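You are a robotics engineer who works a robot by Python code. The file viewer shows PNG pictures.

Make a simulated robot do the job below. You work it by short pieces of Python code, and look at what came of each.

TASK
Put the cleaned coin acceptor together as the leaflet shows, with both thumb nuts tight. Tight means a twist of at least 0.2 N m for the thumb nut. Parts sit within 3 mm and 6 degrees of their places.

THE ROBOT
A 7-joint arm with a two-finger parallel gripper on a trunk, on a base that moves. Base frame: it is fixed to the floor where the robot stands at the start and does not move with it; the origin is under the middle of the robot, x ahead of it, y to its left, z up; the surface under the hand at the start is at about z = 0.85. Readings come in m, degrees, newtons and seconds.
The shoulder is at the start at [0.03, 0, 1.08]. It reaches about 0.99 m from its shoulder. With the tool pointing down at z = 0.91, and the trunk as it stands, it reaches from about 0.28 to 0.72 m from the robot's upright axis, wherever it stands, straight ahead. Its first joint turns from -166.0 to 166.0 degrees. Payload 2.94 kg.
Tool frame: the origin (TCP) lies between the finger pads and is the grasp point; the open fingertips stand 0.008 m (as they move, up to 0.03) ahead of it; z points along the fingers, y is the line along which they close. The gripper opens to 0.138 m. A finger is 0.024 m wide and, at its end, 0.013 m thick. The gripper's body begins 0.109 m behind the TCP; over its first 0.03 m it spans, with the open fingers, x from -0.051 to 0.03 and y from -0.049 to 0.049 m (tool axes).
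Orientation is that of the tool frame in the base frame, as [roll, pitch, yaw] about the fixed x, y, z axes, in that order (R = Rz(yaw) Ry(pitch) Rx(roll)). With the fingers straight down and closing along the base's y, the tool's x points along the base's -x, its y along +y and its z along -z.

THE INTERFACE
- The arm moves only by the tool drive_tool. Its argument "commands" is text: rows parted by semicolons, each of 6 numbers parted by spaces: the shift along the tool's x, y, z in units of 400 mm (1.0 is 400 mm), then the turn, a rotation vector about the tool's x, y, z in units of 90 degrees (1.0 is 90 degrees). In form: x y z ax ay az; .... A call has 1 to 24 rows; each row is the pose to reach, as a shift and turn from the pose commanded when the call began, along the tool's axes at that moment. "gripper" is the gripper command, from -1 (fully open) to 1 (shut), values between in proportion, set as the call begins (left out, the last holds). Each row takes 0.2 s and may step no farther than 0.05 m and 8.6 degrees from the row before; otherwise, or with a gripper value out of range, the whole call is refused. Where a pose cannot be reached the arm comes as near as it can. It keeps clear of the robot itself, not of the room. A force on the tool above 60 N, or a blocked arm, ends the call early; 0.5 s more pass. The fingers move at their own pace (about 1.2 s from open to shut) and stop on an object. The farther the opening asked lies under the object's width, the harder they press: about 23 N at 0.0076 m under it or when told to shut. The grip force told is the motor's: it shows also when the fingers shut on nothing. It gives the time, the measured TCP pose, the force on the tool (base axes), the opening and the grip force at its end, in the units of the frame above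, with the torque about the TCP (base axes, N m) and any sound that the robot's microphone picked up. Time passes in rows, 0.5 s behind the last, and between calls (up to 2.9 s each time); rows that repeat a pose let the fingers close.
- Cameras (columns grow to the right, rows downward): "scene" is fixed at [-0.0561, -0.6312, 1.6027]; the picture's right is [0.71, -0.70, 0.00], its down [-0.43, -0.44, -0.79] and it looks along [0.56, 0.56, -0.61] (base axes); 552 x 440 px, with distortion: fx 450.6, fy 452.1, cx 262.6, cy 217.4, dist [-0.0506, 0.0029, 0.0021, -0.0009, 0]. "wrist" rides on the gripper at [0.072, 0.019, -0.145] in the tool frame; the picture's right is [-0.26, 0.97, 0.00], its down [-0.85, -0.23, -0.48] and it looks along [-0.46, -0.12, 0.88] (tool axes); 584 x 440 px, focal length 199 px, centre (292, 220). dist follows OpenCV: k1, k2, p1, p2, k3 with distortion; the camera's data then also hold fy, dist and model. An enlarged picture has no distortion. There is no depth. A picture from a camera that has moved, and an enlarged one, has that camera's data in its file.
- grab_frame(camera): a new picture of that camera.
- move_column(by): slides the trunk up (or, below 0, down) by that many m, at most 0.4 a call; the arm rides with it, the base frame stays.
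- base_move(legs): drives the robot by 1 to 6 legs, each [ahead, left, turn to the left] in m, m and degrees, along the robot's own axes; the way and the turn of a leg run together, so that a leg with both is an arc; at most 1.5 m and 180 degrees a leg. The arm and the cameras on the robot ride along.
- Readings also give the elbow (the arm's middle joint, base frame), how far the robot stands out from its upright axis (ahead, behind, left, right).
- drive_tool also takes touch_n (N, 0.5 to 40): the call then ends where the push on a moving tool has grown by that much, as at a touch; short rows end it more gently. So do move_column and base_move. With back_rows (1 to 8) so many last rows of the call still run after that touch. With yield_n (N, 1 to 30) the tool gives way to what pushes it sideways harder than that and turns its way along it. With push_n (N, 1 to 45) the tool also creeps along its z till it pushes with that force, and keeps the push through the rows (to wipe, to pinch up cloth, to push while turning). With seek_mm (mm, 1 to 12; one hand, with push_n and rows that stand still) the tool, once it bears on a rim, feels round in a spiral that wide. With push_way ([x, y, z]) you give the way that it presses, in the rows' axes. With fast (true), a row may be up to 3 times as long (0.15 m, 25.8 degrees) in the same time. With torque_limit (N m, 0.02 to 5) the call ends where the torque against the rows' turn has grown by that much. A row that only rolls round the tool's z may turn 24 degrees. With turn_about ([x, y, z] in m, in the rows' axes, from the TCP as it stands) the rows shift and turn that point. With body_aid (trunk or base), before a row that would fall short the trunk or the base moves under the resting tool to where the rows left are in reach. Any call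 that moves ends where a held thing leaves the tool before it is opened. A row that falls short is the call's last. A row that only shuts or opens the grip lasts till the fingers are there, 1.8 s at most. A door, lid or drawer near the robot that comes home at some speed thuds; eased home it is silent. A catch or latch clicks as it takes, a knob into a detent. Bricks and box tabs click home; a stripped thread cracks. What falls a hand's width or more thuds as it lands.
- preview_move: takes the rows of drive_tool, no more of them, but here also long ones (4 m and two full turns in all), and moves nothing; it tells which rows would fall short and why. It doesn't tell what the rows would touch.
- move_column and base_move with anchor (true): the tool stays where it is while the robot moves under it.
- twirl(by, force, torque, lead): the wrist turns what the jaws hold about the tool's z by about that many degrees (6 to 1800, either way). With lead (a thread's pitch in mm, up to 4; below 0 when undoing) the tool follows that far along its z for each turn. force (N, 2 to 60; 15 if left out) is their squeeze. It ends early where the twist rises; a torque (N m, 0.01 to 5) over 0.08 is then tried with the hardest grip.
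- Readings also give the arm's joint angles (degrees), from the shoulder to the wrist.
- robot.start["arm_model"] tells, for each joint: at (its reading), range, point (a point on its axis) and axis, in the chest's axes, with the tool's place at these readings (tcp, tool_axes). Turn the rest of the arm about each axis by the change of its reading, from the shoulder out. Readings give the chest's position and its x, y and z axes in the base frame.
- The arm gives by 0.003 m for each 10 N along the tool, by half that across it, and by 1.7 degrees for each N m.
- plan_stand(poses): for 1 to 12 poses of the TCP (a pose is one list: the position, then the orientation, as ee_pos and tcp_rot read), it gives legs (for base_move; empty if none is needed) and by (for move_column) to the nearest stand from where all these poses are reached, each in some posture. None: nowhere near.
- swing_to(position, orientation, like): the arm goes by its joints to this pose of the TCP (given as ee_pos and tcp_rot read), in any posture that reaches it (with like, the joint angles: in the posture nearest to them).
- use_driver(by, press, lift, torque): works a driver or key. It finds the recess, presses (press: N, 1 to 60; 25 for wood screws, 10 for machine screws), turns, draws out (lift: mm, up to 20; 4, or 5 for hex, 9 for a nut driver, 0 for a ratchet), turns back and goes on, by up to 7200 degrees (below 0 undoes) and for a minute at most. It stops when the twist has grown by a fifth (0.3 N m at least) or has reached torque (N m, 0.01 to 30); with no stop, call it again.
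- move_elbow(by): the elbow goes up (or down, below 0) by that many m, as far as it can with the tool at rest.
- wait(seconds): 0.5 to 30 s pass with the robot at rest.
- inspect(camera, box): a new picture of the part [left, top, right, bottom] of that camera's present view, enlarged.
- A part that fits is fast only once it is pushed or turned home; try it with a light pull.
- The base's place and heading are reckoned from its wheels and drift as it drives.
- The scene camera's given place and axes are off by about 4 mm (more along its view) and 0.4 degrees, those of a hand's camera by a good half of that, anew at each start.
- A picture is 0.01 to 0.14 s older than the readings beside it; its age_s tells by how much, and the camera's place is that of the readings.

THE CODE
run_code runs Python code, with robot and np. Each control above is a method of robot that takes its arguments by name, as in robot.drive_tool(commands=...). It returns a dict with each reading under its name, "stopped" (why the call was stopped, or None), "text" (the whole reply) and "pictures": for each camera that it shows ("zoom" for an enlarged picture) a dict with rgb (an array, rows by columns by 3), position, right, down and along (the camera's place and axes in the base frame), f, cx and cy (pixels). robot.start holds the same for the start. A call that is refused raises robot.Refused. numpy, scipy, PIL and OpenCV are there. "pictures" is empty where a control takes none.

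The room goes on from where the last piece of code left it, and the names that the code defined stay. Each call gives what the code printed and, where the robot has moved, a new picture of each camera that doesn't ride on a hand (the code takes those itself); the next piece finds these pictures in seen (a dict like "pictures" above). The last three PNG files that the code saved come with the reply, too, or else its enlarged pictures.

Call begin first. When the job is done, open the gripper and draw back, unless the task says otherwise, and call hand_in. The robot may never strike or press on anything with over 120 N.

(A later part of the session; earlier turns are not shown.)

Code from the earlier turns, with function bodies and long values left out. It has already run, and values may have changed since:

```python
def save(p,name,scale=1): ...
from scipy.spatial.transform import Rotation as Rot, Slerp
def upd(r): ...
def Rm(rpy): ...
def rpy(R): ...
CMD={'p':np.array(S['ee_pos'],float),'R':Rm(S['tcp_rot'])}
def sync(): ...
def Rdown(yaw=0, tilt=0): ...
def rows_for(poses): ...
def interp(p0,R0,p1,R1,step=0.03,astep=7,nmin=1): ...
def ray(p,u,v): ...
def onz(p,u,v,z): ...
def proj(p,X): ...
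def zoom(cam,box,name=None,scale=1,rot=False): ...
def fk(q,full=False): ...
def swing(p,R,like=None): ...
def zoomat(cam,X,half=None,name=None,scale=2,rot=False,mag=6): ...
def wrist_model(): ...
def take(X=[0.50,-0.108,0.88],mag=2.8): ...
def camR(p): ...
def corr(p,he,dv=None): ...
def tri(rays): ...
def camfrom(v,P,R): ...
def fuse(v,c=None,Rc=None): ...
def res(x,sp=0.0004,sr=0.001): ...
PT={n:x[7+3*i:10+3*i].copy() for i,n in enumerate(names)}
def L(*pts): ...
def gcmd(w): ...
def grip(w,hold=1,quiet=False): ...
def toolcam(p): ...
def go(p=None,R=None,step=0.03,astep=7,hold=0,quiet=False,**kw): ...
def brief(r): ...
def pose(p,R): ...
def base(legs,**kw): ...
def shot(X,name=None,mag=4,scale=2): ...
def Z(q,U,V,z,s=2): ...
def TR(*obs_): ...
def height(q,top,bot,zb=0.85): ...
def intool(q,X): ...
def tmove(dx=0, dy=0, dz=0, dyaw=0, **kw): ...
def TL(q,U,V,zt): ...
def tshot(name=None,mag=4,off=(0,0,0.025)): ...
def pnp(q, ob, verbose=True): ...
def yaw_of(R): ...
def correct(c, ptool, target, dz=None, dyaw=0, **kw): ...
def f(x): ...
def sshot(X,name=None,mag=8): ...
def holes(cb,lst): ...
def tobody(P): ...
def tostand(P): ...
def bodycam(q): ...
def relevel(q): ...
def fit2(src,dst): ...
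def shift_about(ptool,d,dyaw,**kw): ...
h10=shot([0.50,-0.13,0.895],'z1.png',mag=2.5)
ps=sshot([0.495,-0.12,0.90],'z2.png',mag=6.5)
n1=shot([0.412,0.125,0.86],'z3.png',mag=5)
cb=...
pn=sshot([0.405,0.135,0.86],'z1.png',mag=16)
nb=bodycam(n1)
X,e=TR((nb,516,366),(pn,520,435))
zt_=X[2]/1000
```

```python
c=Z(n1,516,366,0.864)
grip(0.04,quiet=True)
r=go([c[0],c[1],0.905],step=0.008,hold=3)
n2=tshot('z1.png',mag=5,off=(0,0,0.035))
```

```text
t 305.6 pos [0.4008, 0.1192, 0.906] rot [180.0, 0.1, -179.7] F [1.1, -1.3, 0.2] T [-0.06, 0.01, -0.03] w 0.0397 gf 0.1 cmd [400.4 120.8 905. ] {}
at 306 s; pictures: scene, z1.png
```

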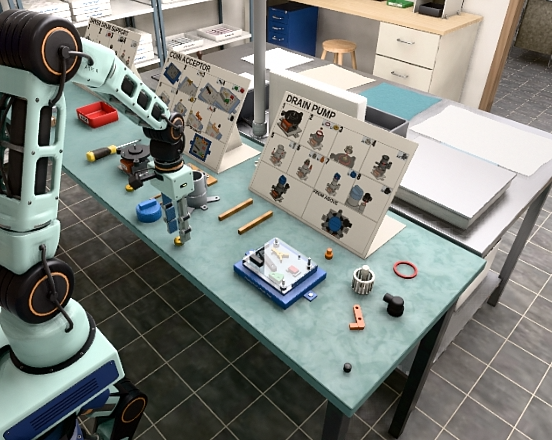

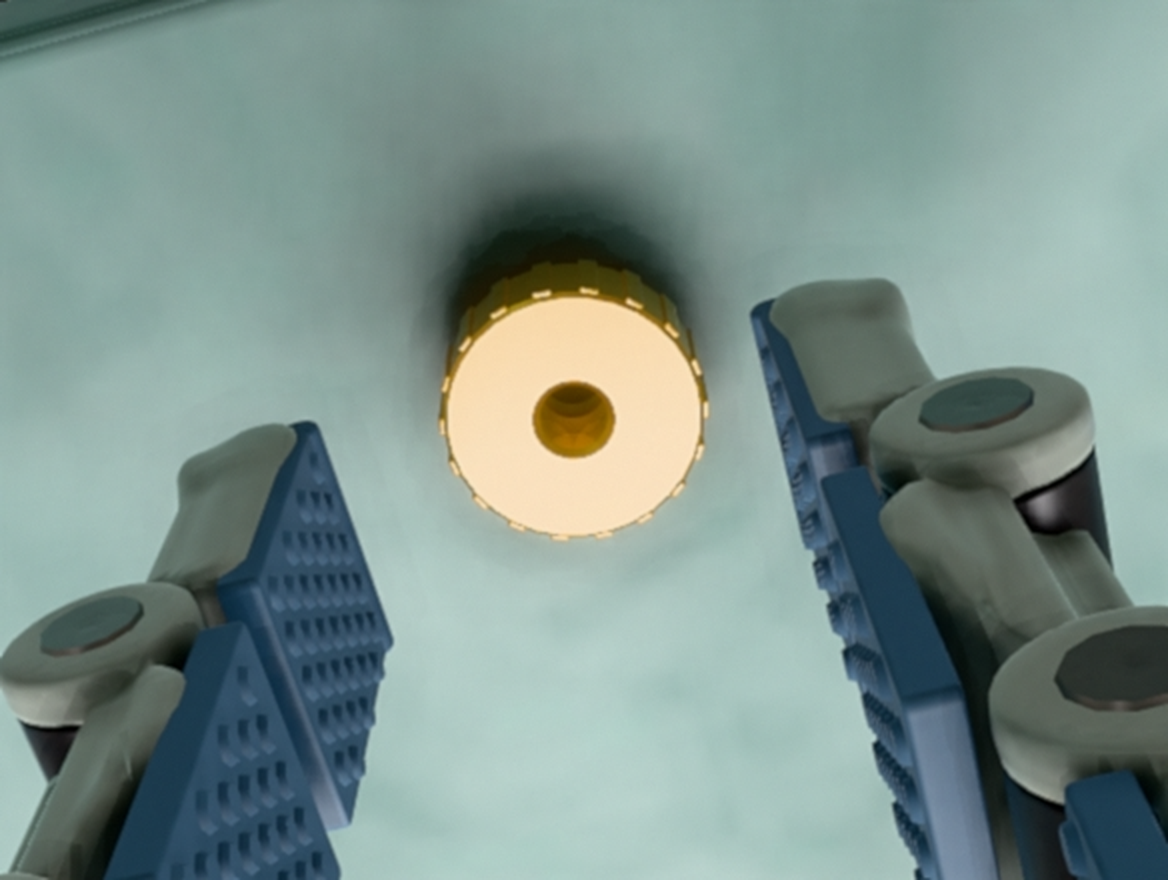

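```python
AX=np.array([-0.3,-0.45])
m=TL(n2,574,419,n2['P'][2]-0.864); print(m,n2['P'])
tmove((m[0]-AX[0])/1000,(m[1]-AX[1])/1000,0,quiet=True)
r=go([CMD['p'][0],CMD['p'][1],0.8825],step=0.003,hold=3,touch_n=3)
n3=tshot('z1.png',mag=5); print(n3['P'])
```

```text
[ 0.6  0.9 41.4] [0.40091476 0.11949559 0.90541955]
t 308.5 pos [0.4001, 0.1217, 0.8845] rot [180.0, 0.1, -179.7] F [-0.5, 0.0, -0.6] T [0.01, -0.02, 0.03] w 0.0397 gf 0.2 cmd [399.5 122.1 882.5] {}
[0.40023263 0.12179404 0.88395982]
at 309 s; pictures: scene, z1.png
```

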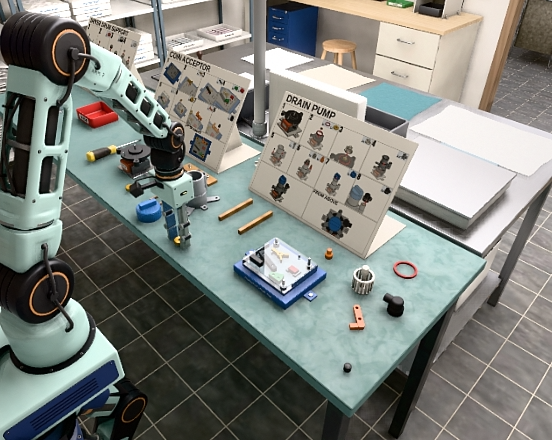

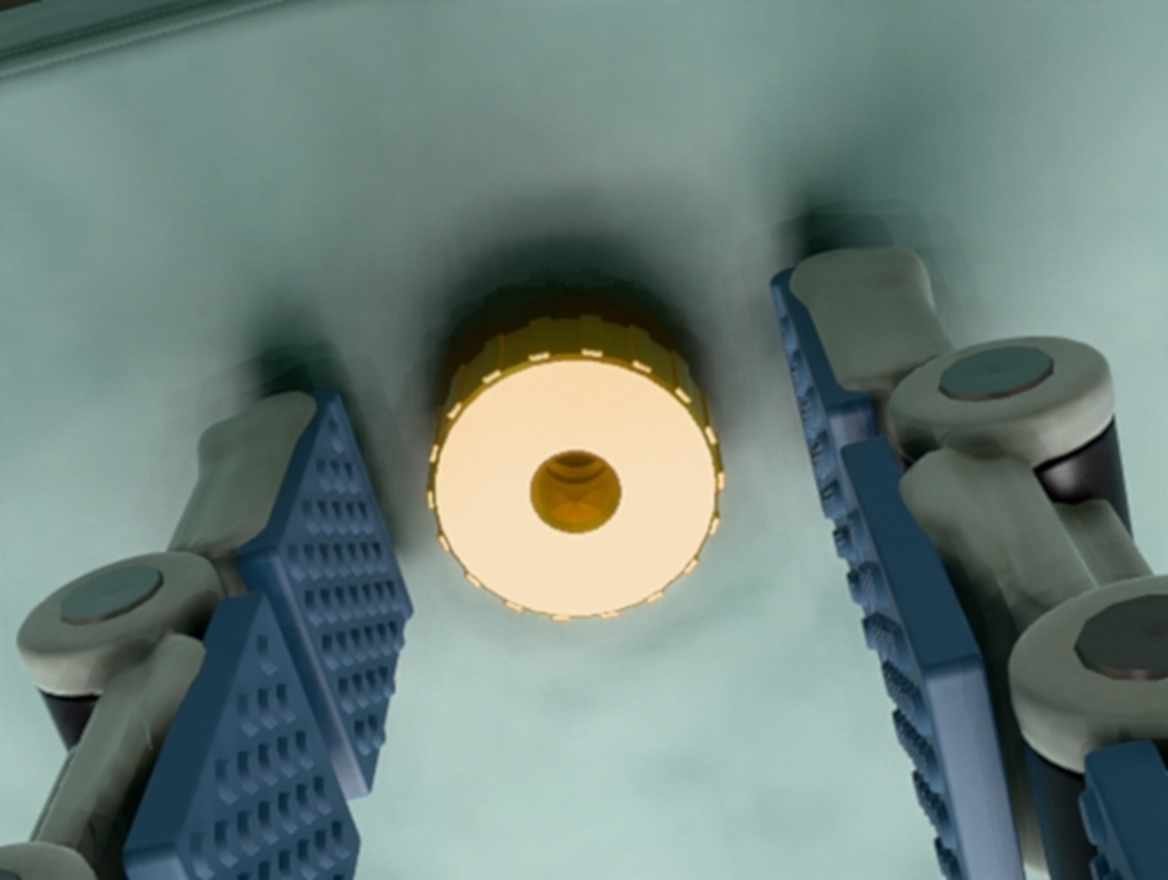

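```python
for q,a,b,h in [(n1,(398,374),(635,358),(516,366)),(n2,(440,427),(709,410),(574,419)),(n3,(427,498),(724,481),(576,491))]:
    zt=q['P'][2]-0.864; tcam=toolcam(q); print(zt,np.linalg.norm(onz(tcam,a[0]/2,a[1]/2,zt)-onz(tcam,b[0]/2,b[1]/2,zt)),TL(q,*h,zt))
```

```text
0.07626725548616409 0.026724339869191444 [10.9 -2.8 76.3]
0.041419548711546295 0.02672450641014017 [ 0.6  0.9 41.4]
0.019959818660682416 0.026771496829308253 [-0.4 -1.3 20. ]
at 309 s; pictures: none, as the robot has not moved
```

```python
tmove(0,-0.0006,0.001,hold=1,quiet=True)
r=grip(0.018,hold=2)
n4=tshot(None,mag=5); print(n4['P'])
go(CMD['p']+[0,0,0.09],step=0.012,hold=1)
n5=tshot('z1.png',mag=5)
tA=tostand(PT['sA'])
go([tA[0],tA[1],0.975],Rdown(0),step=0.02,quiet=True)
r=go([tA[0],tA[1],0.948],step=0.008,hold=3); print(r['joint angles'],[l for l in r['text'].split('\n') if 'allow' in l])
n6=shot([0.505,-0.11,0.895],'z2.png',mag=2.5)
```

```text
t 310.0 pos [0.4001, 0.1217, 0.8844] rot [180.0, 0.1, -179.7] F [0.0, 0.2, 1.0] T [0.0, -0.02, -0.01] w 0.024 gf 15.8 cmd [399.5 121.5 881.5] {}
[0.40020088 0.12156229 0.8835604 ]
t 312.2 pos [0.4005, 0.1228, 0.9739] rot [180.0, 0.1, -179.7] F [0.9, 0.2, -1.5] T [-0.02, 0.0, 0.01] w 0.024 gf 15.8 cmd [399.5 121.5 971.5] {}
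t 316.8 pos [0.5469, -0.0795, 0.9481] rot [180.0, 0.1, -179.7] F [-0.1, 0.3, -0.4] T [-0.02, 0.01, 0.01] w 0.024 gf 15.6 cmd [545.5 -79.1 948. ] {}
[6.0, 29.5, -1.7, 92.3, 1.1, 58.1, -8.1] ["joints allow a turn about the tool's z of: [220.0, -210.0]"]
at 317 s; pictures: scene, z1.png, z2.png
```

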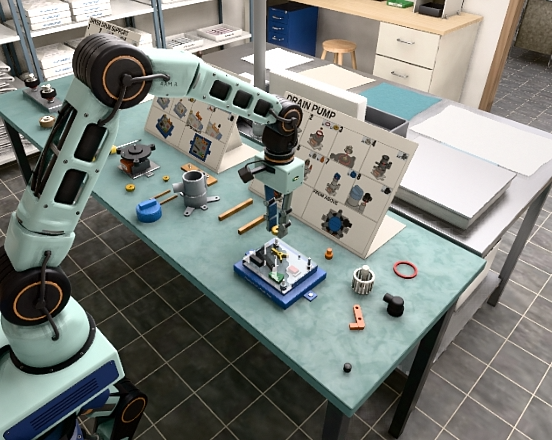

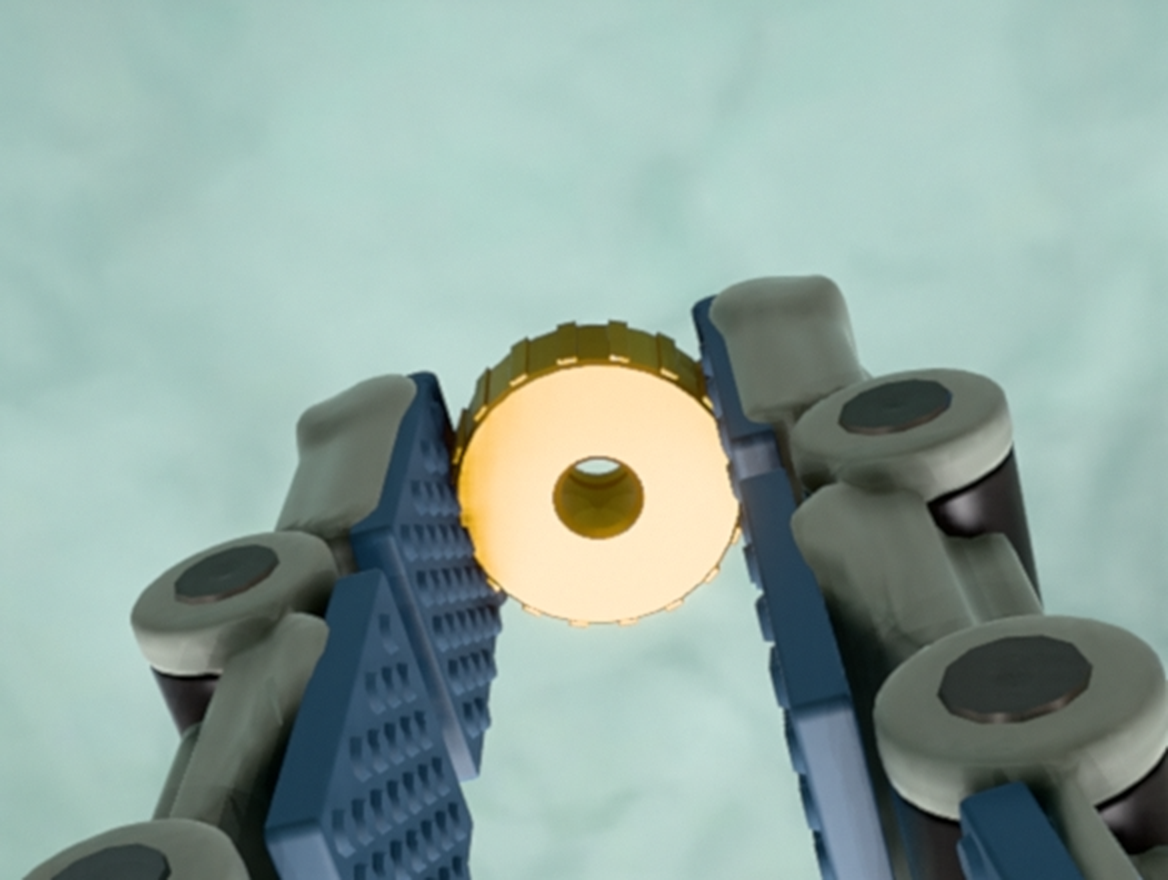

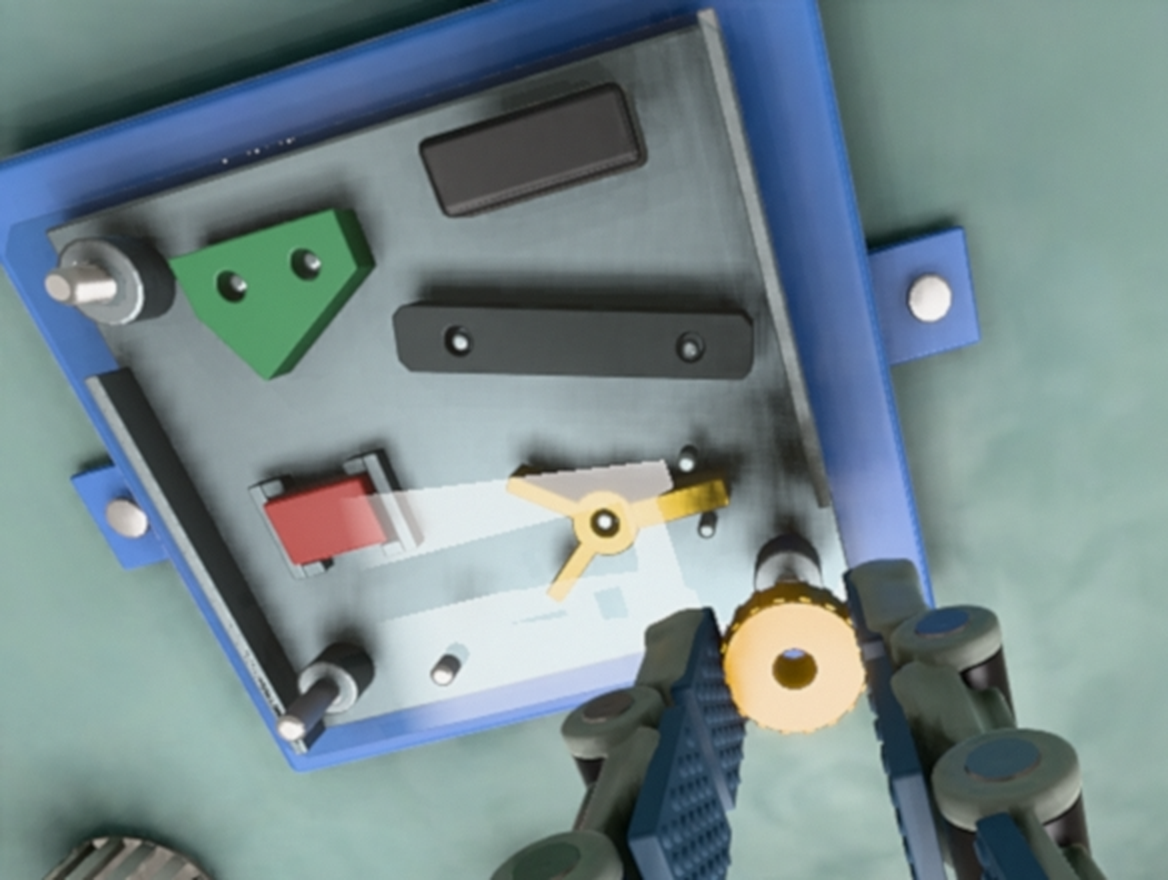

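```python
PT['cpin']=np.array([0.5386,-0.1420,0.9002])
NT=TL(n5,598,497,0.0196); print(NT,TL(n6,795,669,0.0196))
cb=pnp(n6,dict(sB=(59,287),post=(289,728),bL=(930,298),r2=(461,342),r1=(690,347),piv=(604,522),st2=(687,465),st1=(707,531),g1=(312,262),g2=(239,286)))
pn_=np.array([NT[0]/1000,NT[1]/1000,0.0336])
holes(cb,[(pn_,'sA')])
r=correct(cb,pn_,PT['sA']+[0,0,0.0025],step=0.003,hold=3)
n7=shot([0.51,-0.11,0.895],'z1.png',mag=2.5)
ps=sshot(PT['sA']+[0,0,0.005],'z2.png',mag=12)
```

```text
[-0.9 -0.5 19.6] [-0.9 -0.4 19.6]
pnp shift mm/mrad [-4.46 13.83 -0.34 -0.06  0.07  8.09] px rms 1.2 worst g2 2.7
sA [ 2.57  0.51 12.37]
yaw 0.6336385416549829
shift [-2.57 -0.51 -9.87]
t 318.3 pos [0.5454, -0.0795, 0.9391] rot [180.0, 0.1, -179.7] F [0.5, 0.2, 0.0] T [0.0, 0.0, 0.01] w 0.024 gf 15.2 cmd [542.9 -79.6 938.1] {}
at 318 s; pictures: scene, z1.png, z2.png
```

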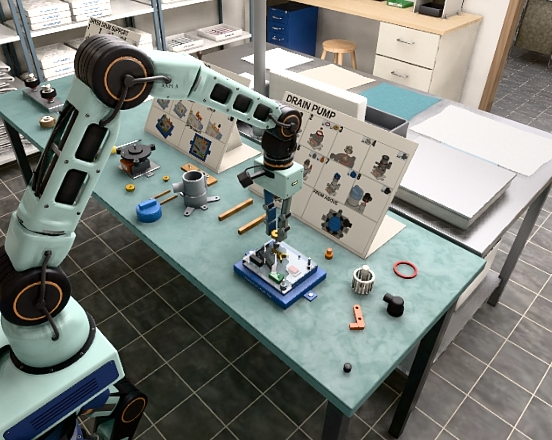

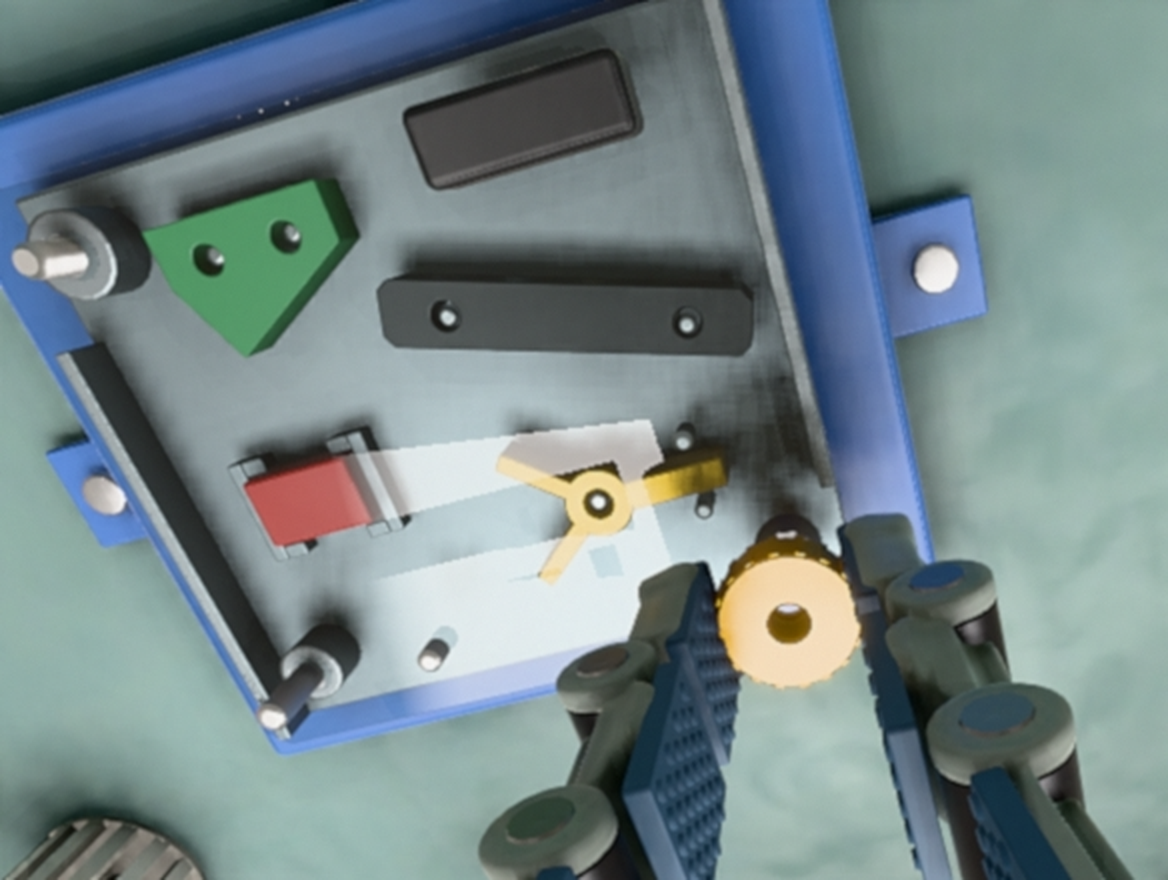

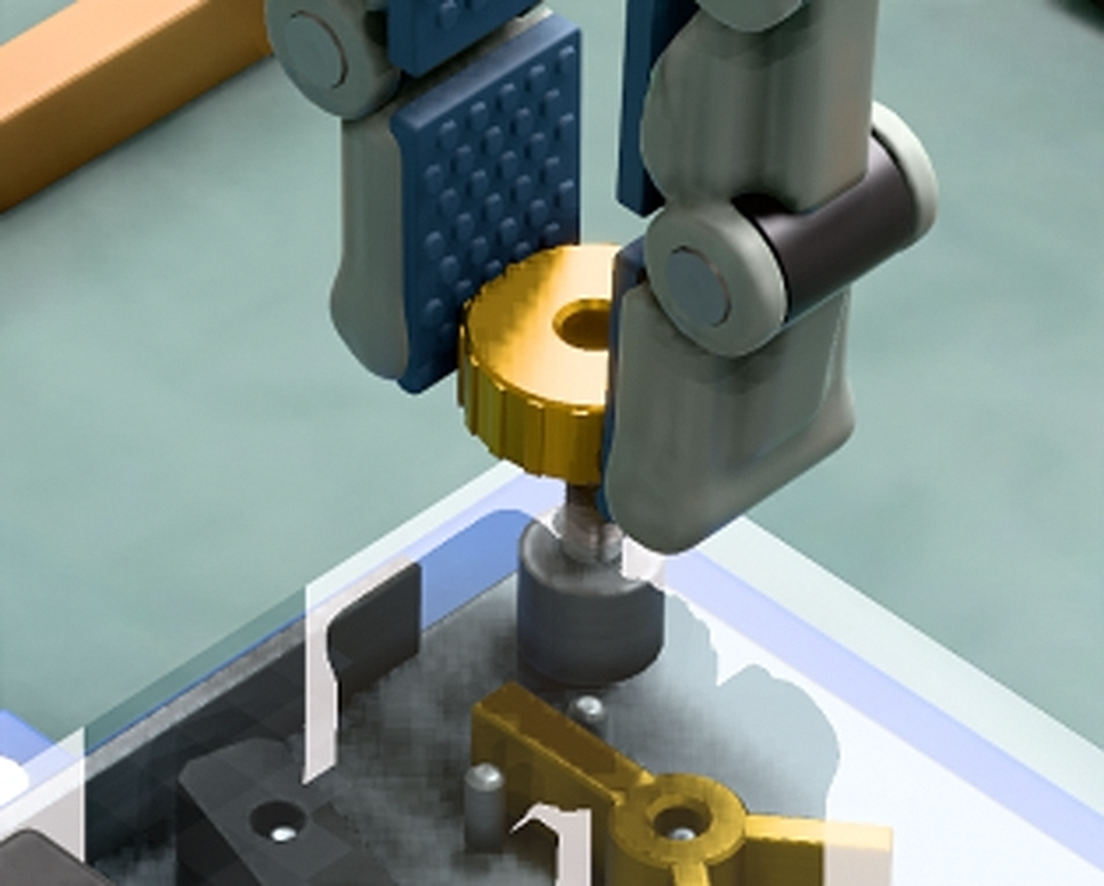

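```python
cb=pnp(n7,dict(sB=(25,261),post=(272,717),bL=(936,269),r2=(448,317),r1=(687,325),piv=(598,502),st2=(683,443),st1=(704,511),g1=(292,236),g2=(215,259)))
holes(cb,[(pn_,'sA')]); X,_=TR((cb,789,624),(ps,593,324)); print(X-PT['sA']*1000)
err=((cb['P']+cb['Rt']@pn_-PT['sA'])[:2]+(X/1000-PT['sA'])[:2])/2; print(err)
z0=CMD['p'][2]
if np.linalg.norm(err)<0.0012:
    go(CMD['p']+[-err[0],-err[1],0],hold=2,quiet=True)
    r=go(CMD['p']+[0,0,-0.009],step=0.0005,touch_n=3); print('went down',z0-CMD['p'][2])
    n8=shot([0.51,-0.11,0.895],'z1.png',mag=2.5)
    ps=sshot(PT['sA']+[0,0,0.005],'z2.png',mag=12)
```

```text
pnp shift mm/mrad [-5.12 13.64 -0.69  0.21 -0.94  7.95] px rms 1.23 worst post 2.5
sA [-0.09 -0.01  2.26]
yaw 0.6341600206578752
[-0.7024489   0.16570747 17.52293143]
[-3.94726693e-04  7.68604651e-05]
STOPPED: stopped in row 19: the force on the tool changed by as much as was asked; the commanded pose now lies on the row's line, as far along as the tool got
t 323.4 pos [0.5456, -0.0791, 0.9303] rot [179.9, 0.1, -179.7] F [0.0, 0.9, 0.6] T [0.04, -0.02, 0.03] w 0.024 gf 16.2 cmd [543.3 -79.7 930.3] {}
went down 0.007834762118837157
at 323 s; pictures: scene, z1.png, z2.png
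```

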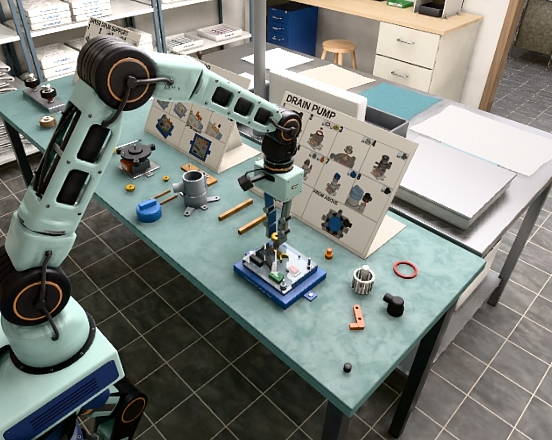

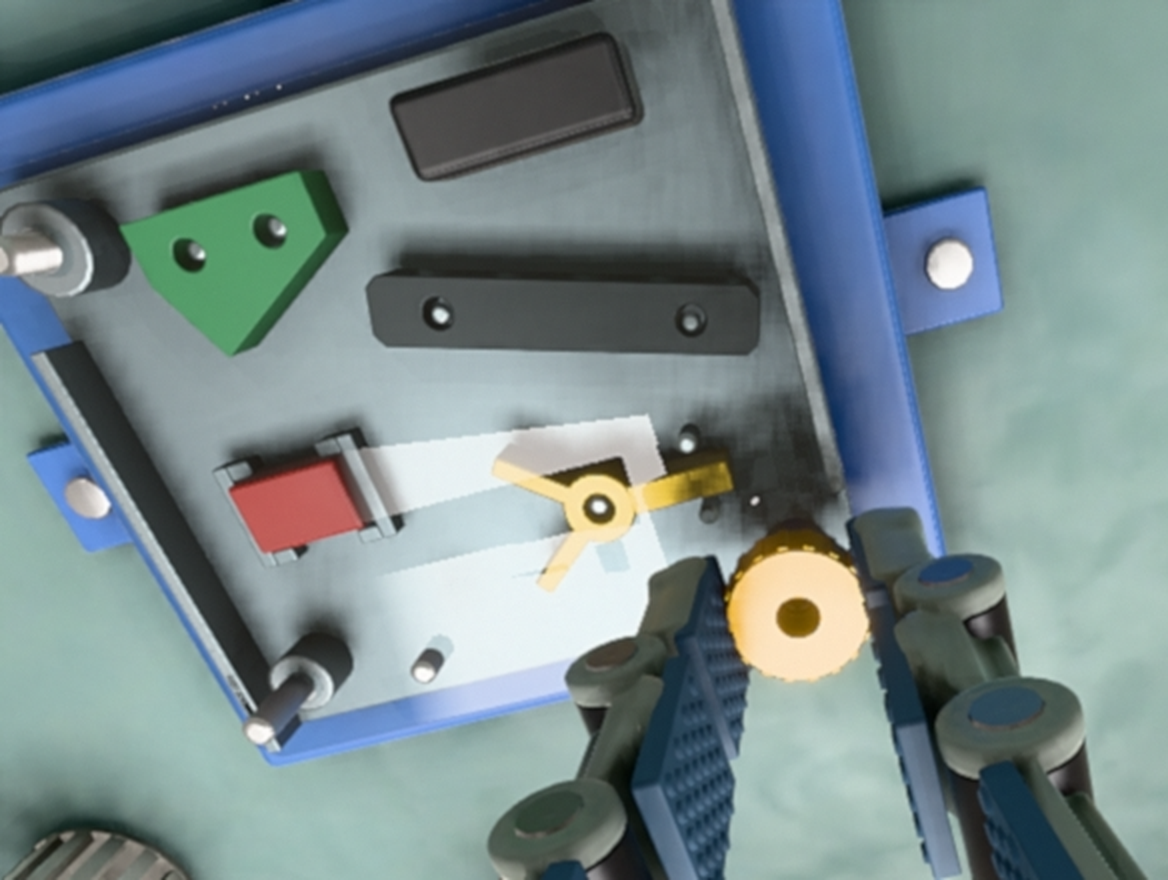

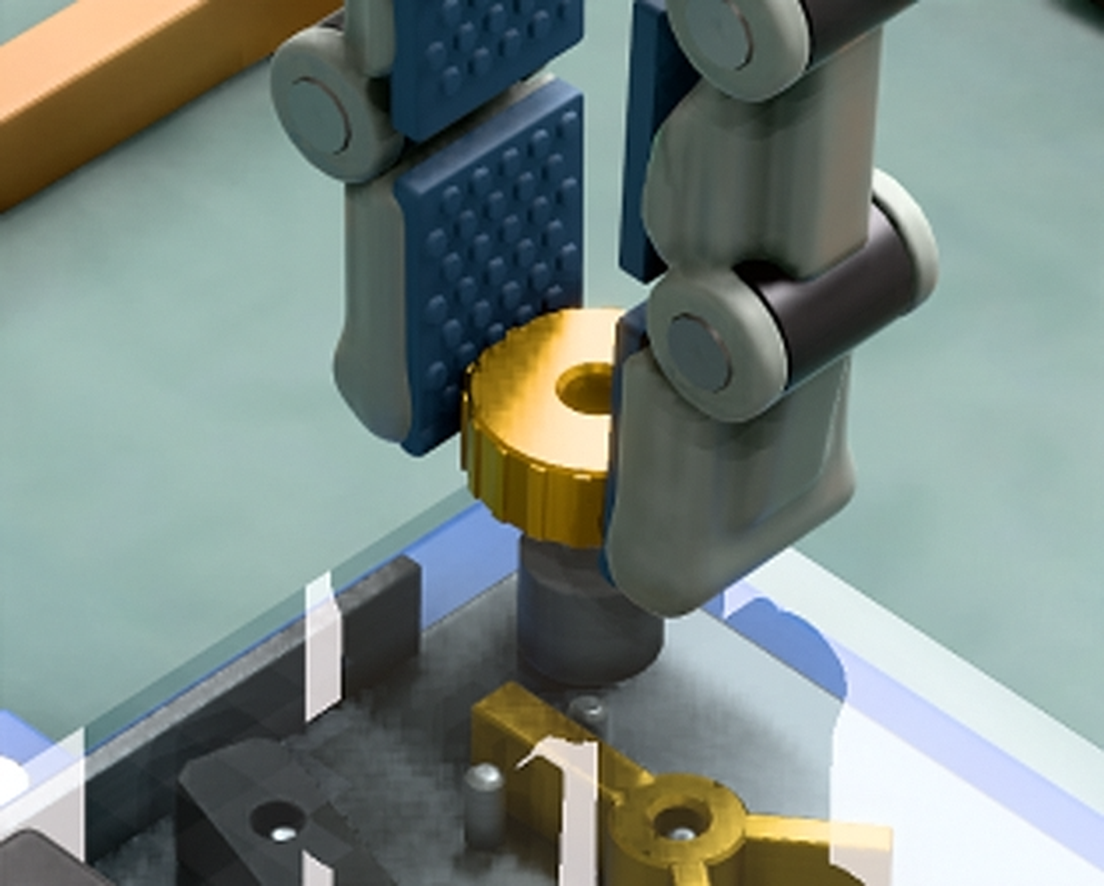

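```python
def turn(deg,astep=12,**kw):
    n=int(np.ceil(abs(deg)/astep)); rows='; '.join('0 0 0 0 0 %.5f'%(deg*i/n/90) for i in range(1,n+1))
    R0=CMD['R'].copy()
    r=upd(robot.drive_tool(commands=rows,**kw))
    yw=yaw_of(Rm(r['tcp_rot']))
    if r['stopped']: print('STOPPED',r['stopped']); sync()
    else:
        CMD['R']=R0@Rot.from_euler('z',deg,degrees=True).as_matrix()
        if 'push_n' in kw: CMD['p'][2]=r['ee_pos'][2]
    brief(r); return r
r=turn(150,push_n=3,torque_limit=0.15); print(r['text'])
ps=sshot(PT['sA']+[0,0,0.005],'z2.png',mag=12)
```

```text
t 326.4 pos [0.5462, -0.0796, 0.9285] rot [-179.8, -0.4, 30.4] F [1.7, 2.4, 1.8] T [0.11, -0.12, 0.03] w 0.024 gf 15.5 cmd [543.3 -79.7 928.5] {}
time: 326.4
ee_pos: [0.5462, -0.0796, 0.9285]
tcp_rot: [-179.8, -0.4, 30.4]
wrist_force: [1.7, 2.4, 1.8]
torque: [0.11, -0.12, 0.03]
gripper_width: 0.024
grip_force: 15.5
joint angles: [-17.4, 34.9, -34.6, 93.9, 23.0, 58.1, 125.2]
elbow: [0.2528, 0.0338, 1.3607]
joints allow a turn about the tool's z of: [70.0, -360.0]
trunk travel left (down, up): [-0.3, 0.154]
robot x, y, heading: [-0.0032, -0.0139, 0.0]
stands out: [0.64, 0.283, 0.283, 0.283]
chest position: [-0.0022, -0.0159, 1.08]
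chest axes: [[1.0, 0.0047, -0.0001], [-0.0047, 1.0, -0.0003], [0.0001, 0.0003, 1.0]]
at 326 s; pictures: scene, z2.png
```

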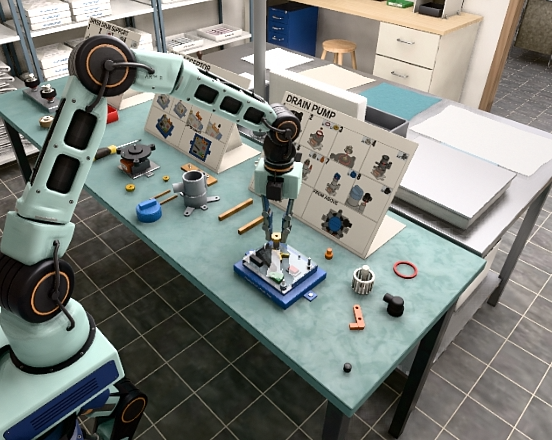

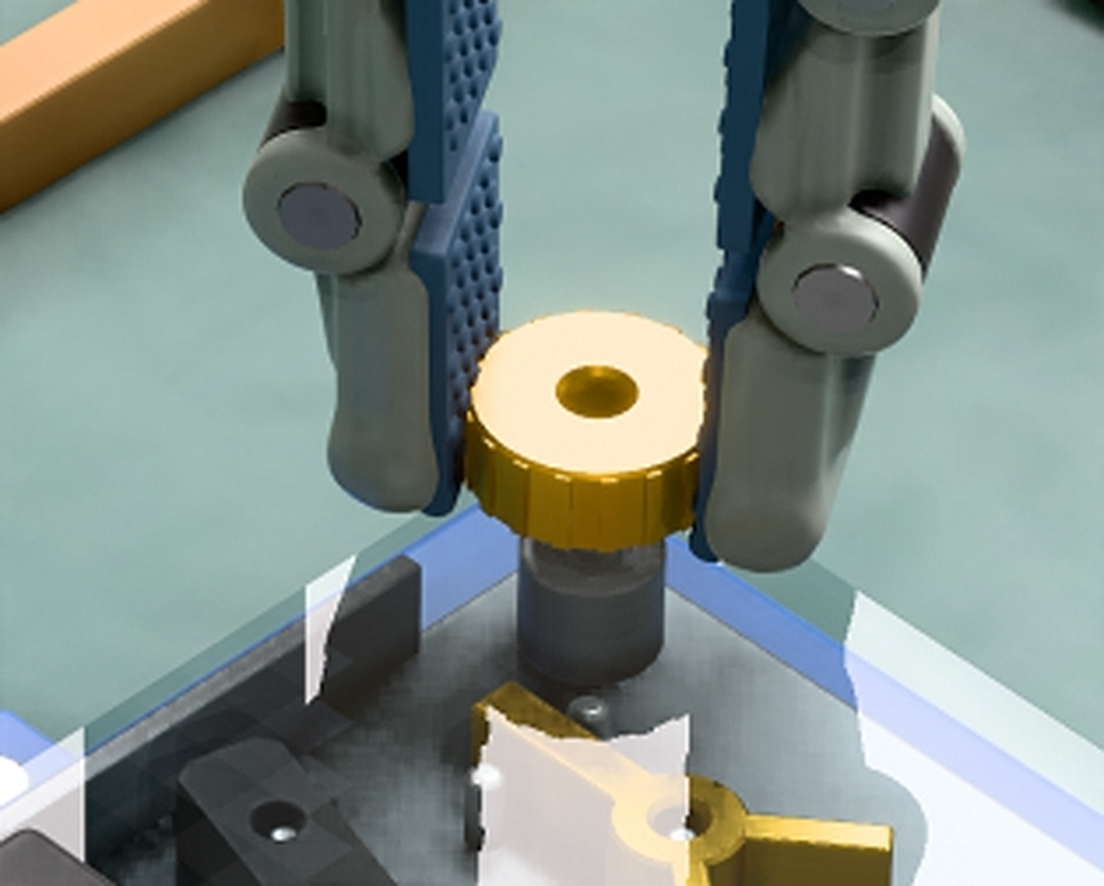

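```python
r=upd(robot.twirl(by=1440,force=15,torque=0.3,lead=1.0)); sync(); print(r['text'])
ps=sshot(PT['sA']+[0,0,0.005],'z2.png',mag=12)
```

```text
time: 388.4
ee_pos: [0.5465, -0.0788, 0.9279]
tcp_rot: [-179.4, -0.9, -20.1]
wrist_force: [0.1, 0.4, -0.4]
mean force: [0.17, -0.33, 0.08]
torque: [0.01, 0.01, 0.0]
gripper_width: 0.0372
grip_force: 0.1
joint angles: [-24.0, 37.6, -44.3, 95.1, 30.5, 58.8, 170.2]
elbow: [0.2563, 0.061, 1.351]
trunk travel left (down, up): [-0.3, 0.154]
robot x, y, heading: [-0.0032, -0.0139, 0.0]
stands out: [0.629, 0.283, 0.283, 0.283]
chest position: [-0.0023, -0.0161, 1.08]
chest axes: [[1.0, 0.0048, 0.0], [-0.0048, 1.0, 0.0], [0.0, 0.0, 1.0]]
fingers rolled: 1130.0
strokes: 7
at 388 s; pictures: scene, z2.png
```

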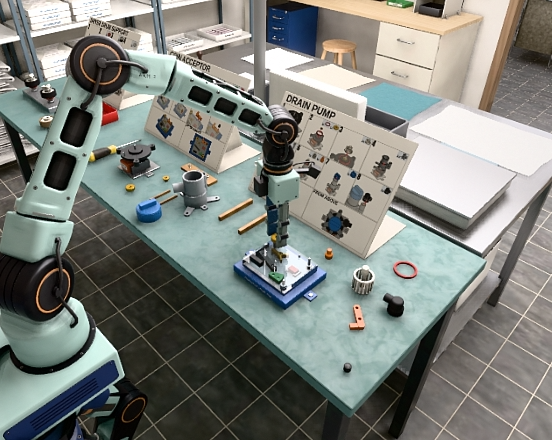

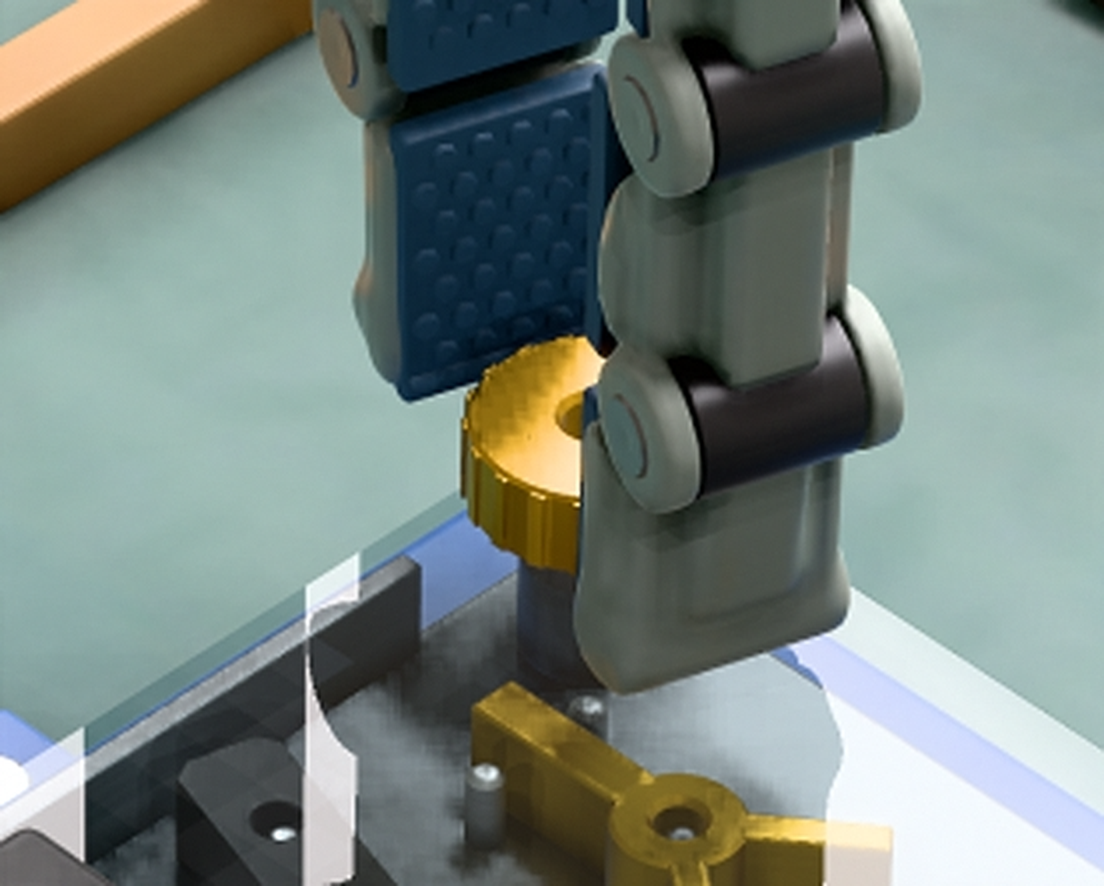

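```python
print(r['stopped'])
go(CMD['p']+[0,0,0.02],step=0.005,quiet=True)
p_=CMD['p'].copy()
go(p_,Rdown(-100),astep=8,quiet=True); r=go(p_,Rdown(0),astep=8,hold=3); print(r['joint angles'])
n9=shot([0.51,-0.11,0.895],'z1.png',mag=2.5)
ps=sshot(PT['sA']+[0,0,0.005],'z2.png',mag=12)
```

```text
None
t 396.0 pos [0.545, -0.0795, 0.9474] rot [-179.9, -0.2, -179.8] F [0.8, -0.5, 0.6] T [0.01, -0.01, -0.01] w 0.0377 gf 0.0 cmd [546.5 -78.8 947.9] {}
[3.7, 29.5, -4.9, 92.8, 2.7, 57.9, -9.4]
at 396 s; pictures: scene, z1.png, z2.png
```

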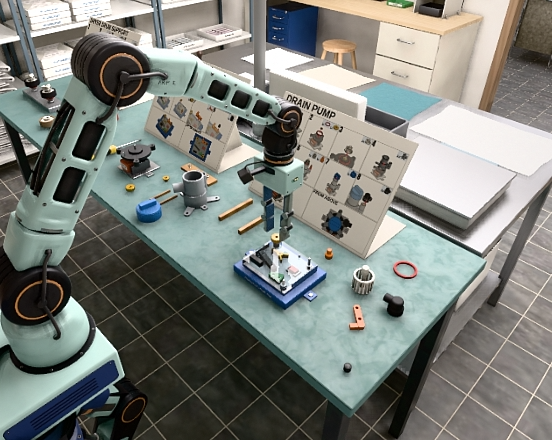

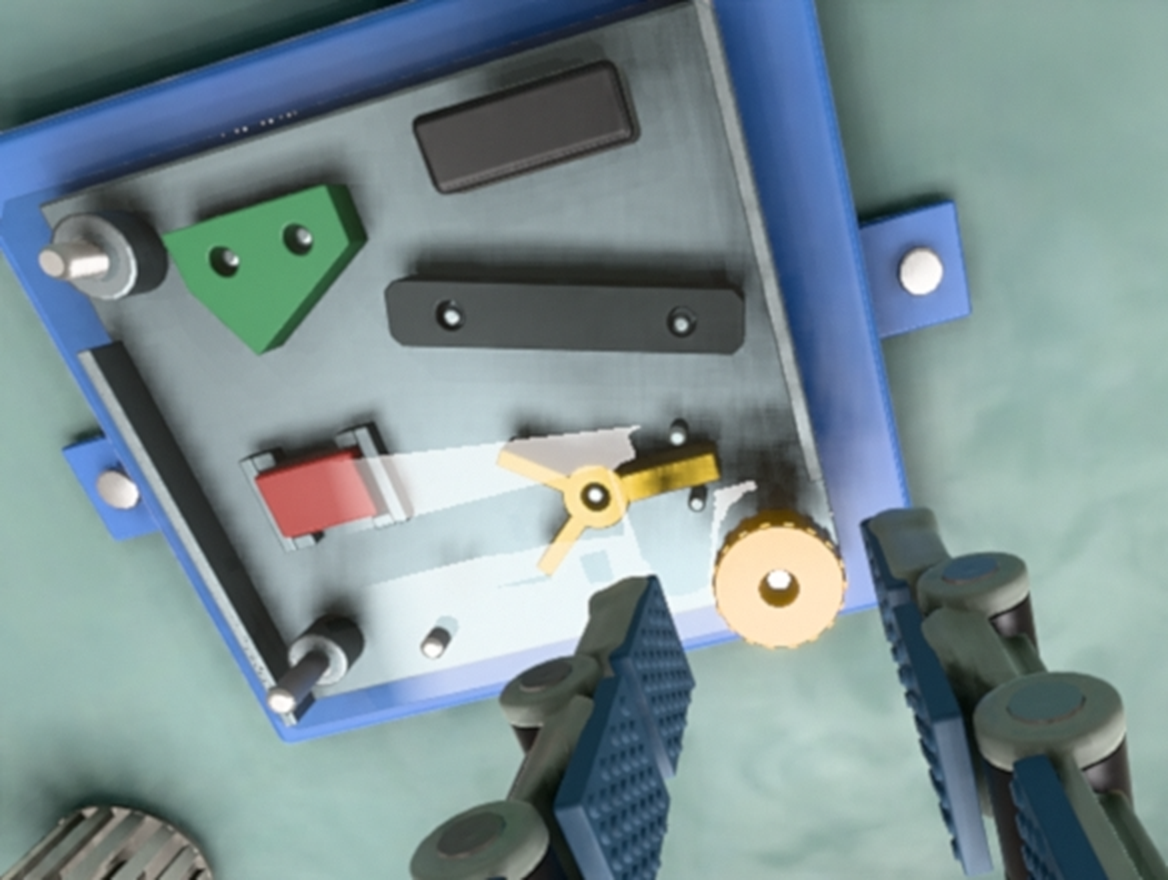

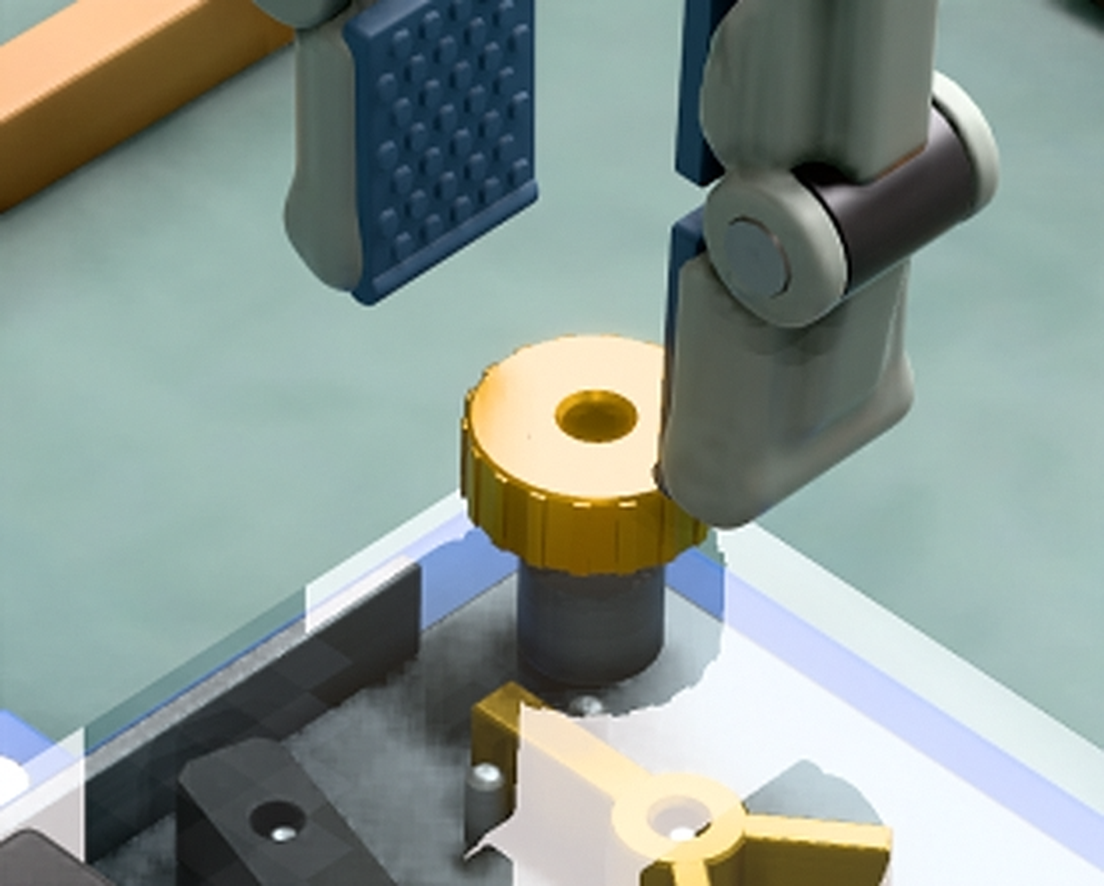

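```python
cb=pnp(n9,dict(sB=(52,263),post=(281,701),bL=(921,271),r2=(452,316),r1=(681,324),piv=(595,495),st2=(678,437),st1=(696,504),g1=(304,238),g2=(231,260)))
print(TR((cb,779,588),(ps,596,416)))
pa_=np.array([AX[0]/1000,AX[1]/1000,0.0190])
r=correct(cb,pa_,[PT['sA'][0],PT['sA'][1],0.9078],step=0.003,hold=3,touch_n=3)
n10=tshot('z1.png',mag=5)
```

```text
pnp shift mm/mrad [-6.05 12.89 -0.69 -0.2  -0.69  8.24] px rms 1.0 worst post 2.4
(array([540.6, -66.3, 907.2]), array([0.02, 0.02]))
shift [  0.9    0.73 -19.81]
t 398.2 pos [0.5467, -0.0797, 0.9287] rot [-179.9, -0.2, -179.8] F [0.1, 0.1, -0.9] T [-0.01, -0.02, 0.07] w 0.0377 gf 0.1 cmd [547.4 -78.1 928.1] {}
at 398 s; pictures: scene, z1.png
```

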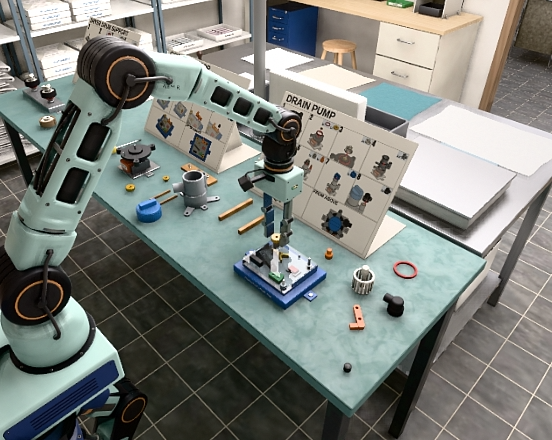

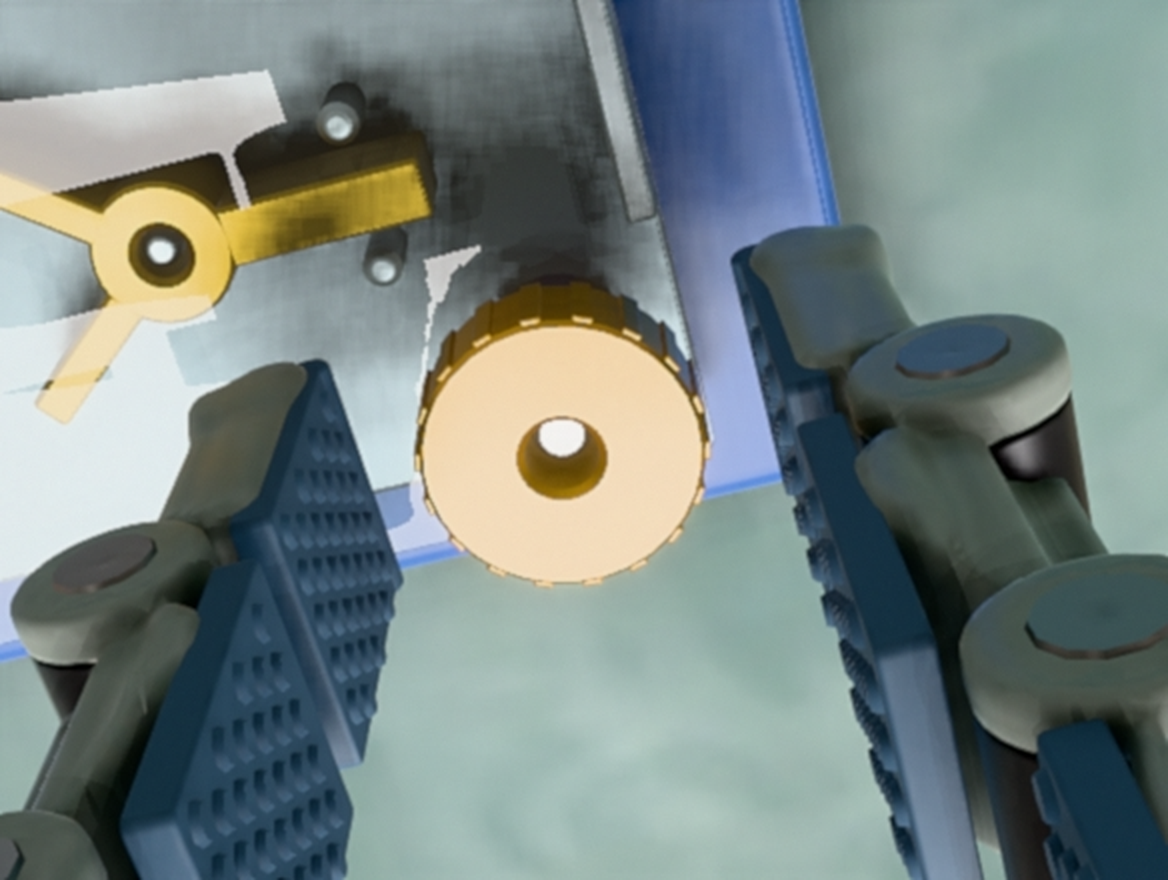

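```python
print(TL(n10,562,457,0.0205))
r=upd(robot.twirl(by=720,force=15,torque=0.3,lead=1.0)); sync(); print(r['text']); print(r['stopped'])
ps=sshot(PT['sA']+[0,0,0.005],'z2.png',mag=12)
```

```text
[-0.2 -0.3 20.5]
time: 422.5
ee_pos: [0.5468, -0.0797, 0.9287]
tcp_rot: [-179.8, -0.7, 124.1]
wrist_force: [1.1, 0.6, -0.4]
mean force: [0.27, -0.08, 0.08]
torque: [-0.02, -0.02, 0.01]
gripper_width: 0.0395
grip_force: 0.1
joint angles: [-3.6, 32.1, -15.2, 93.3, 10.1, 56.5, 41.0]
elbow: [0.2471, -0.0097, 1.3676]
trunk travel left (down, up): [-0.301, 0.153]
robot x, y, heading: [-0.0032, -0.0139, 0.0]
stands out: [0.605, 0.283, 0.283, 0.283]
chest position: [-0.0023, -0.0161, 1.0804]
chest axes: [[1.0, 0.0048, 0.0], [-0.0048, 1.0, 0.0], [0.0, 0.0, 1.0]]
fingers rolled: 250.0
strokes: 4
stopped: the twist at the wrist rose to the torque asked for
the twist at the wrist rose to the torque asked for
at 423 s; pictures: scene, z2.png
```

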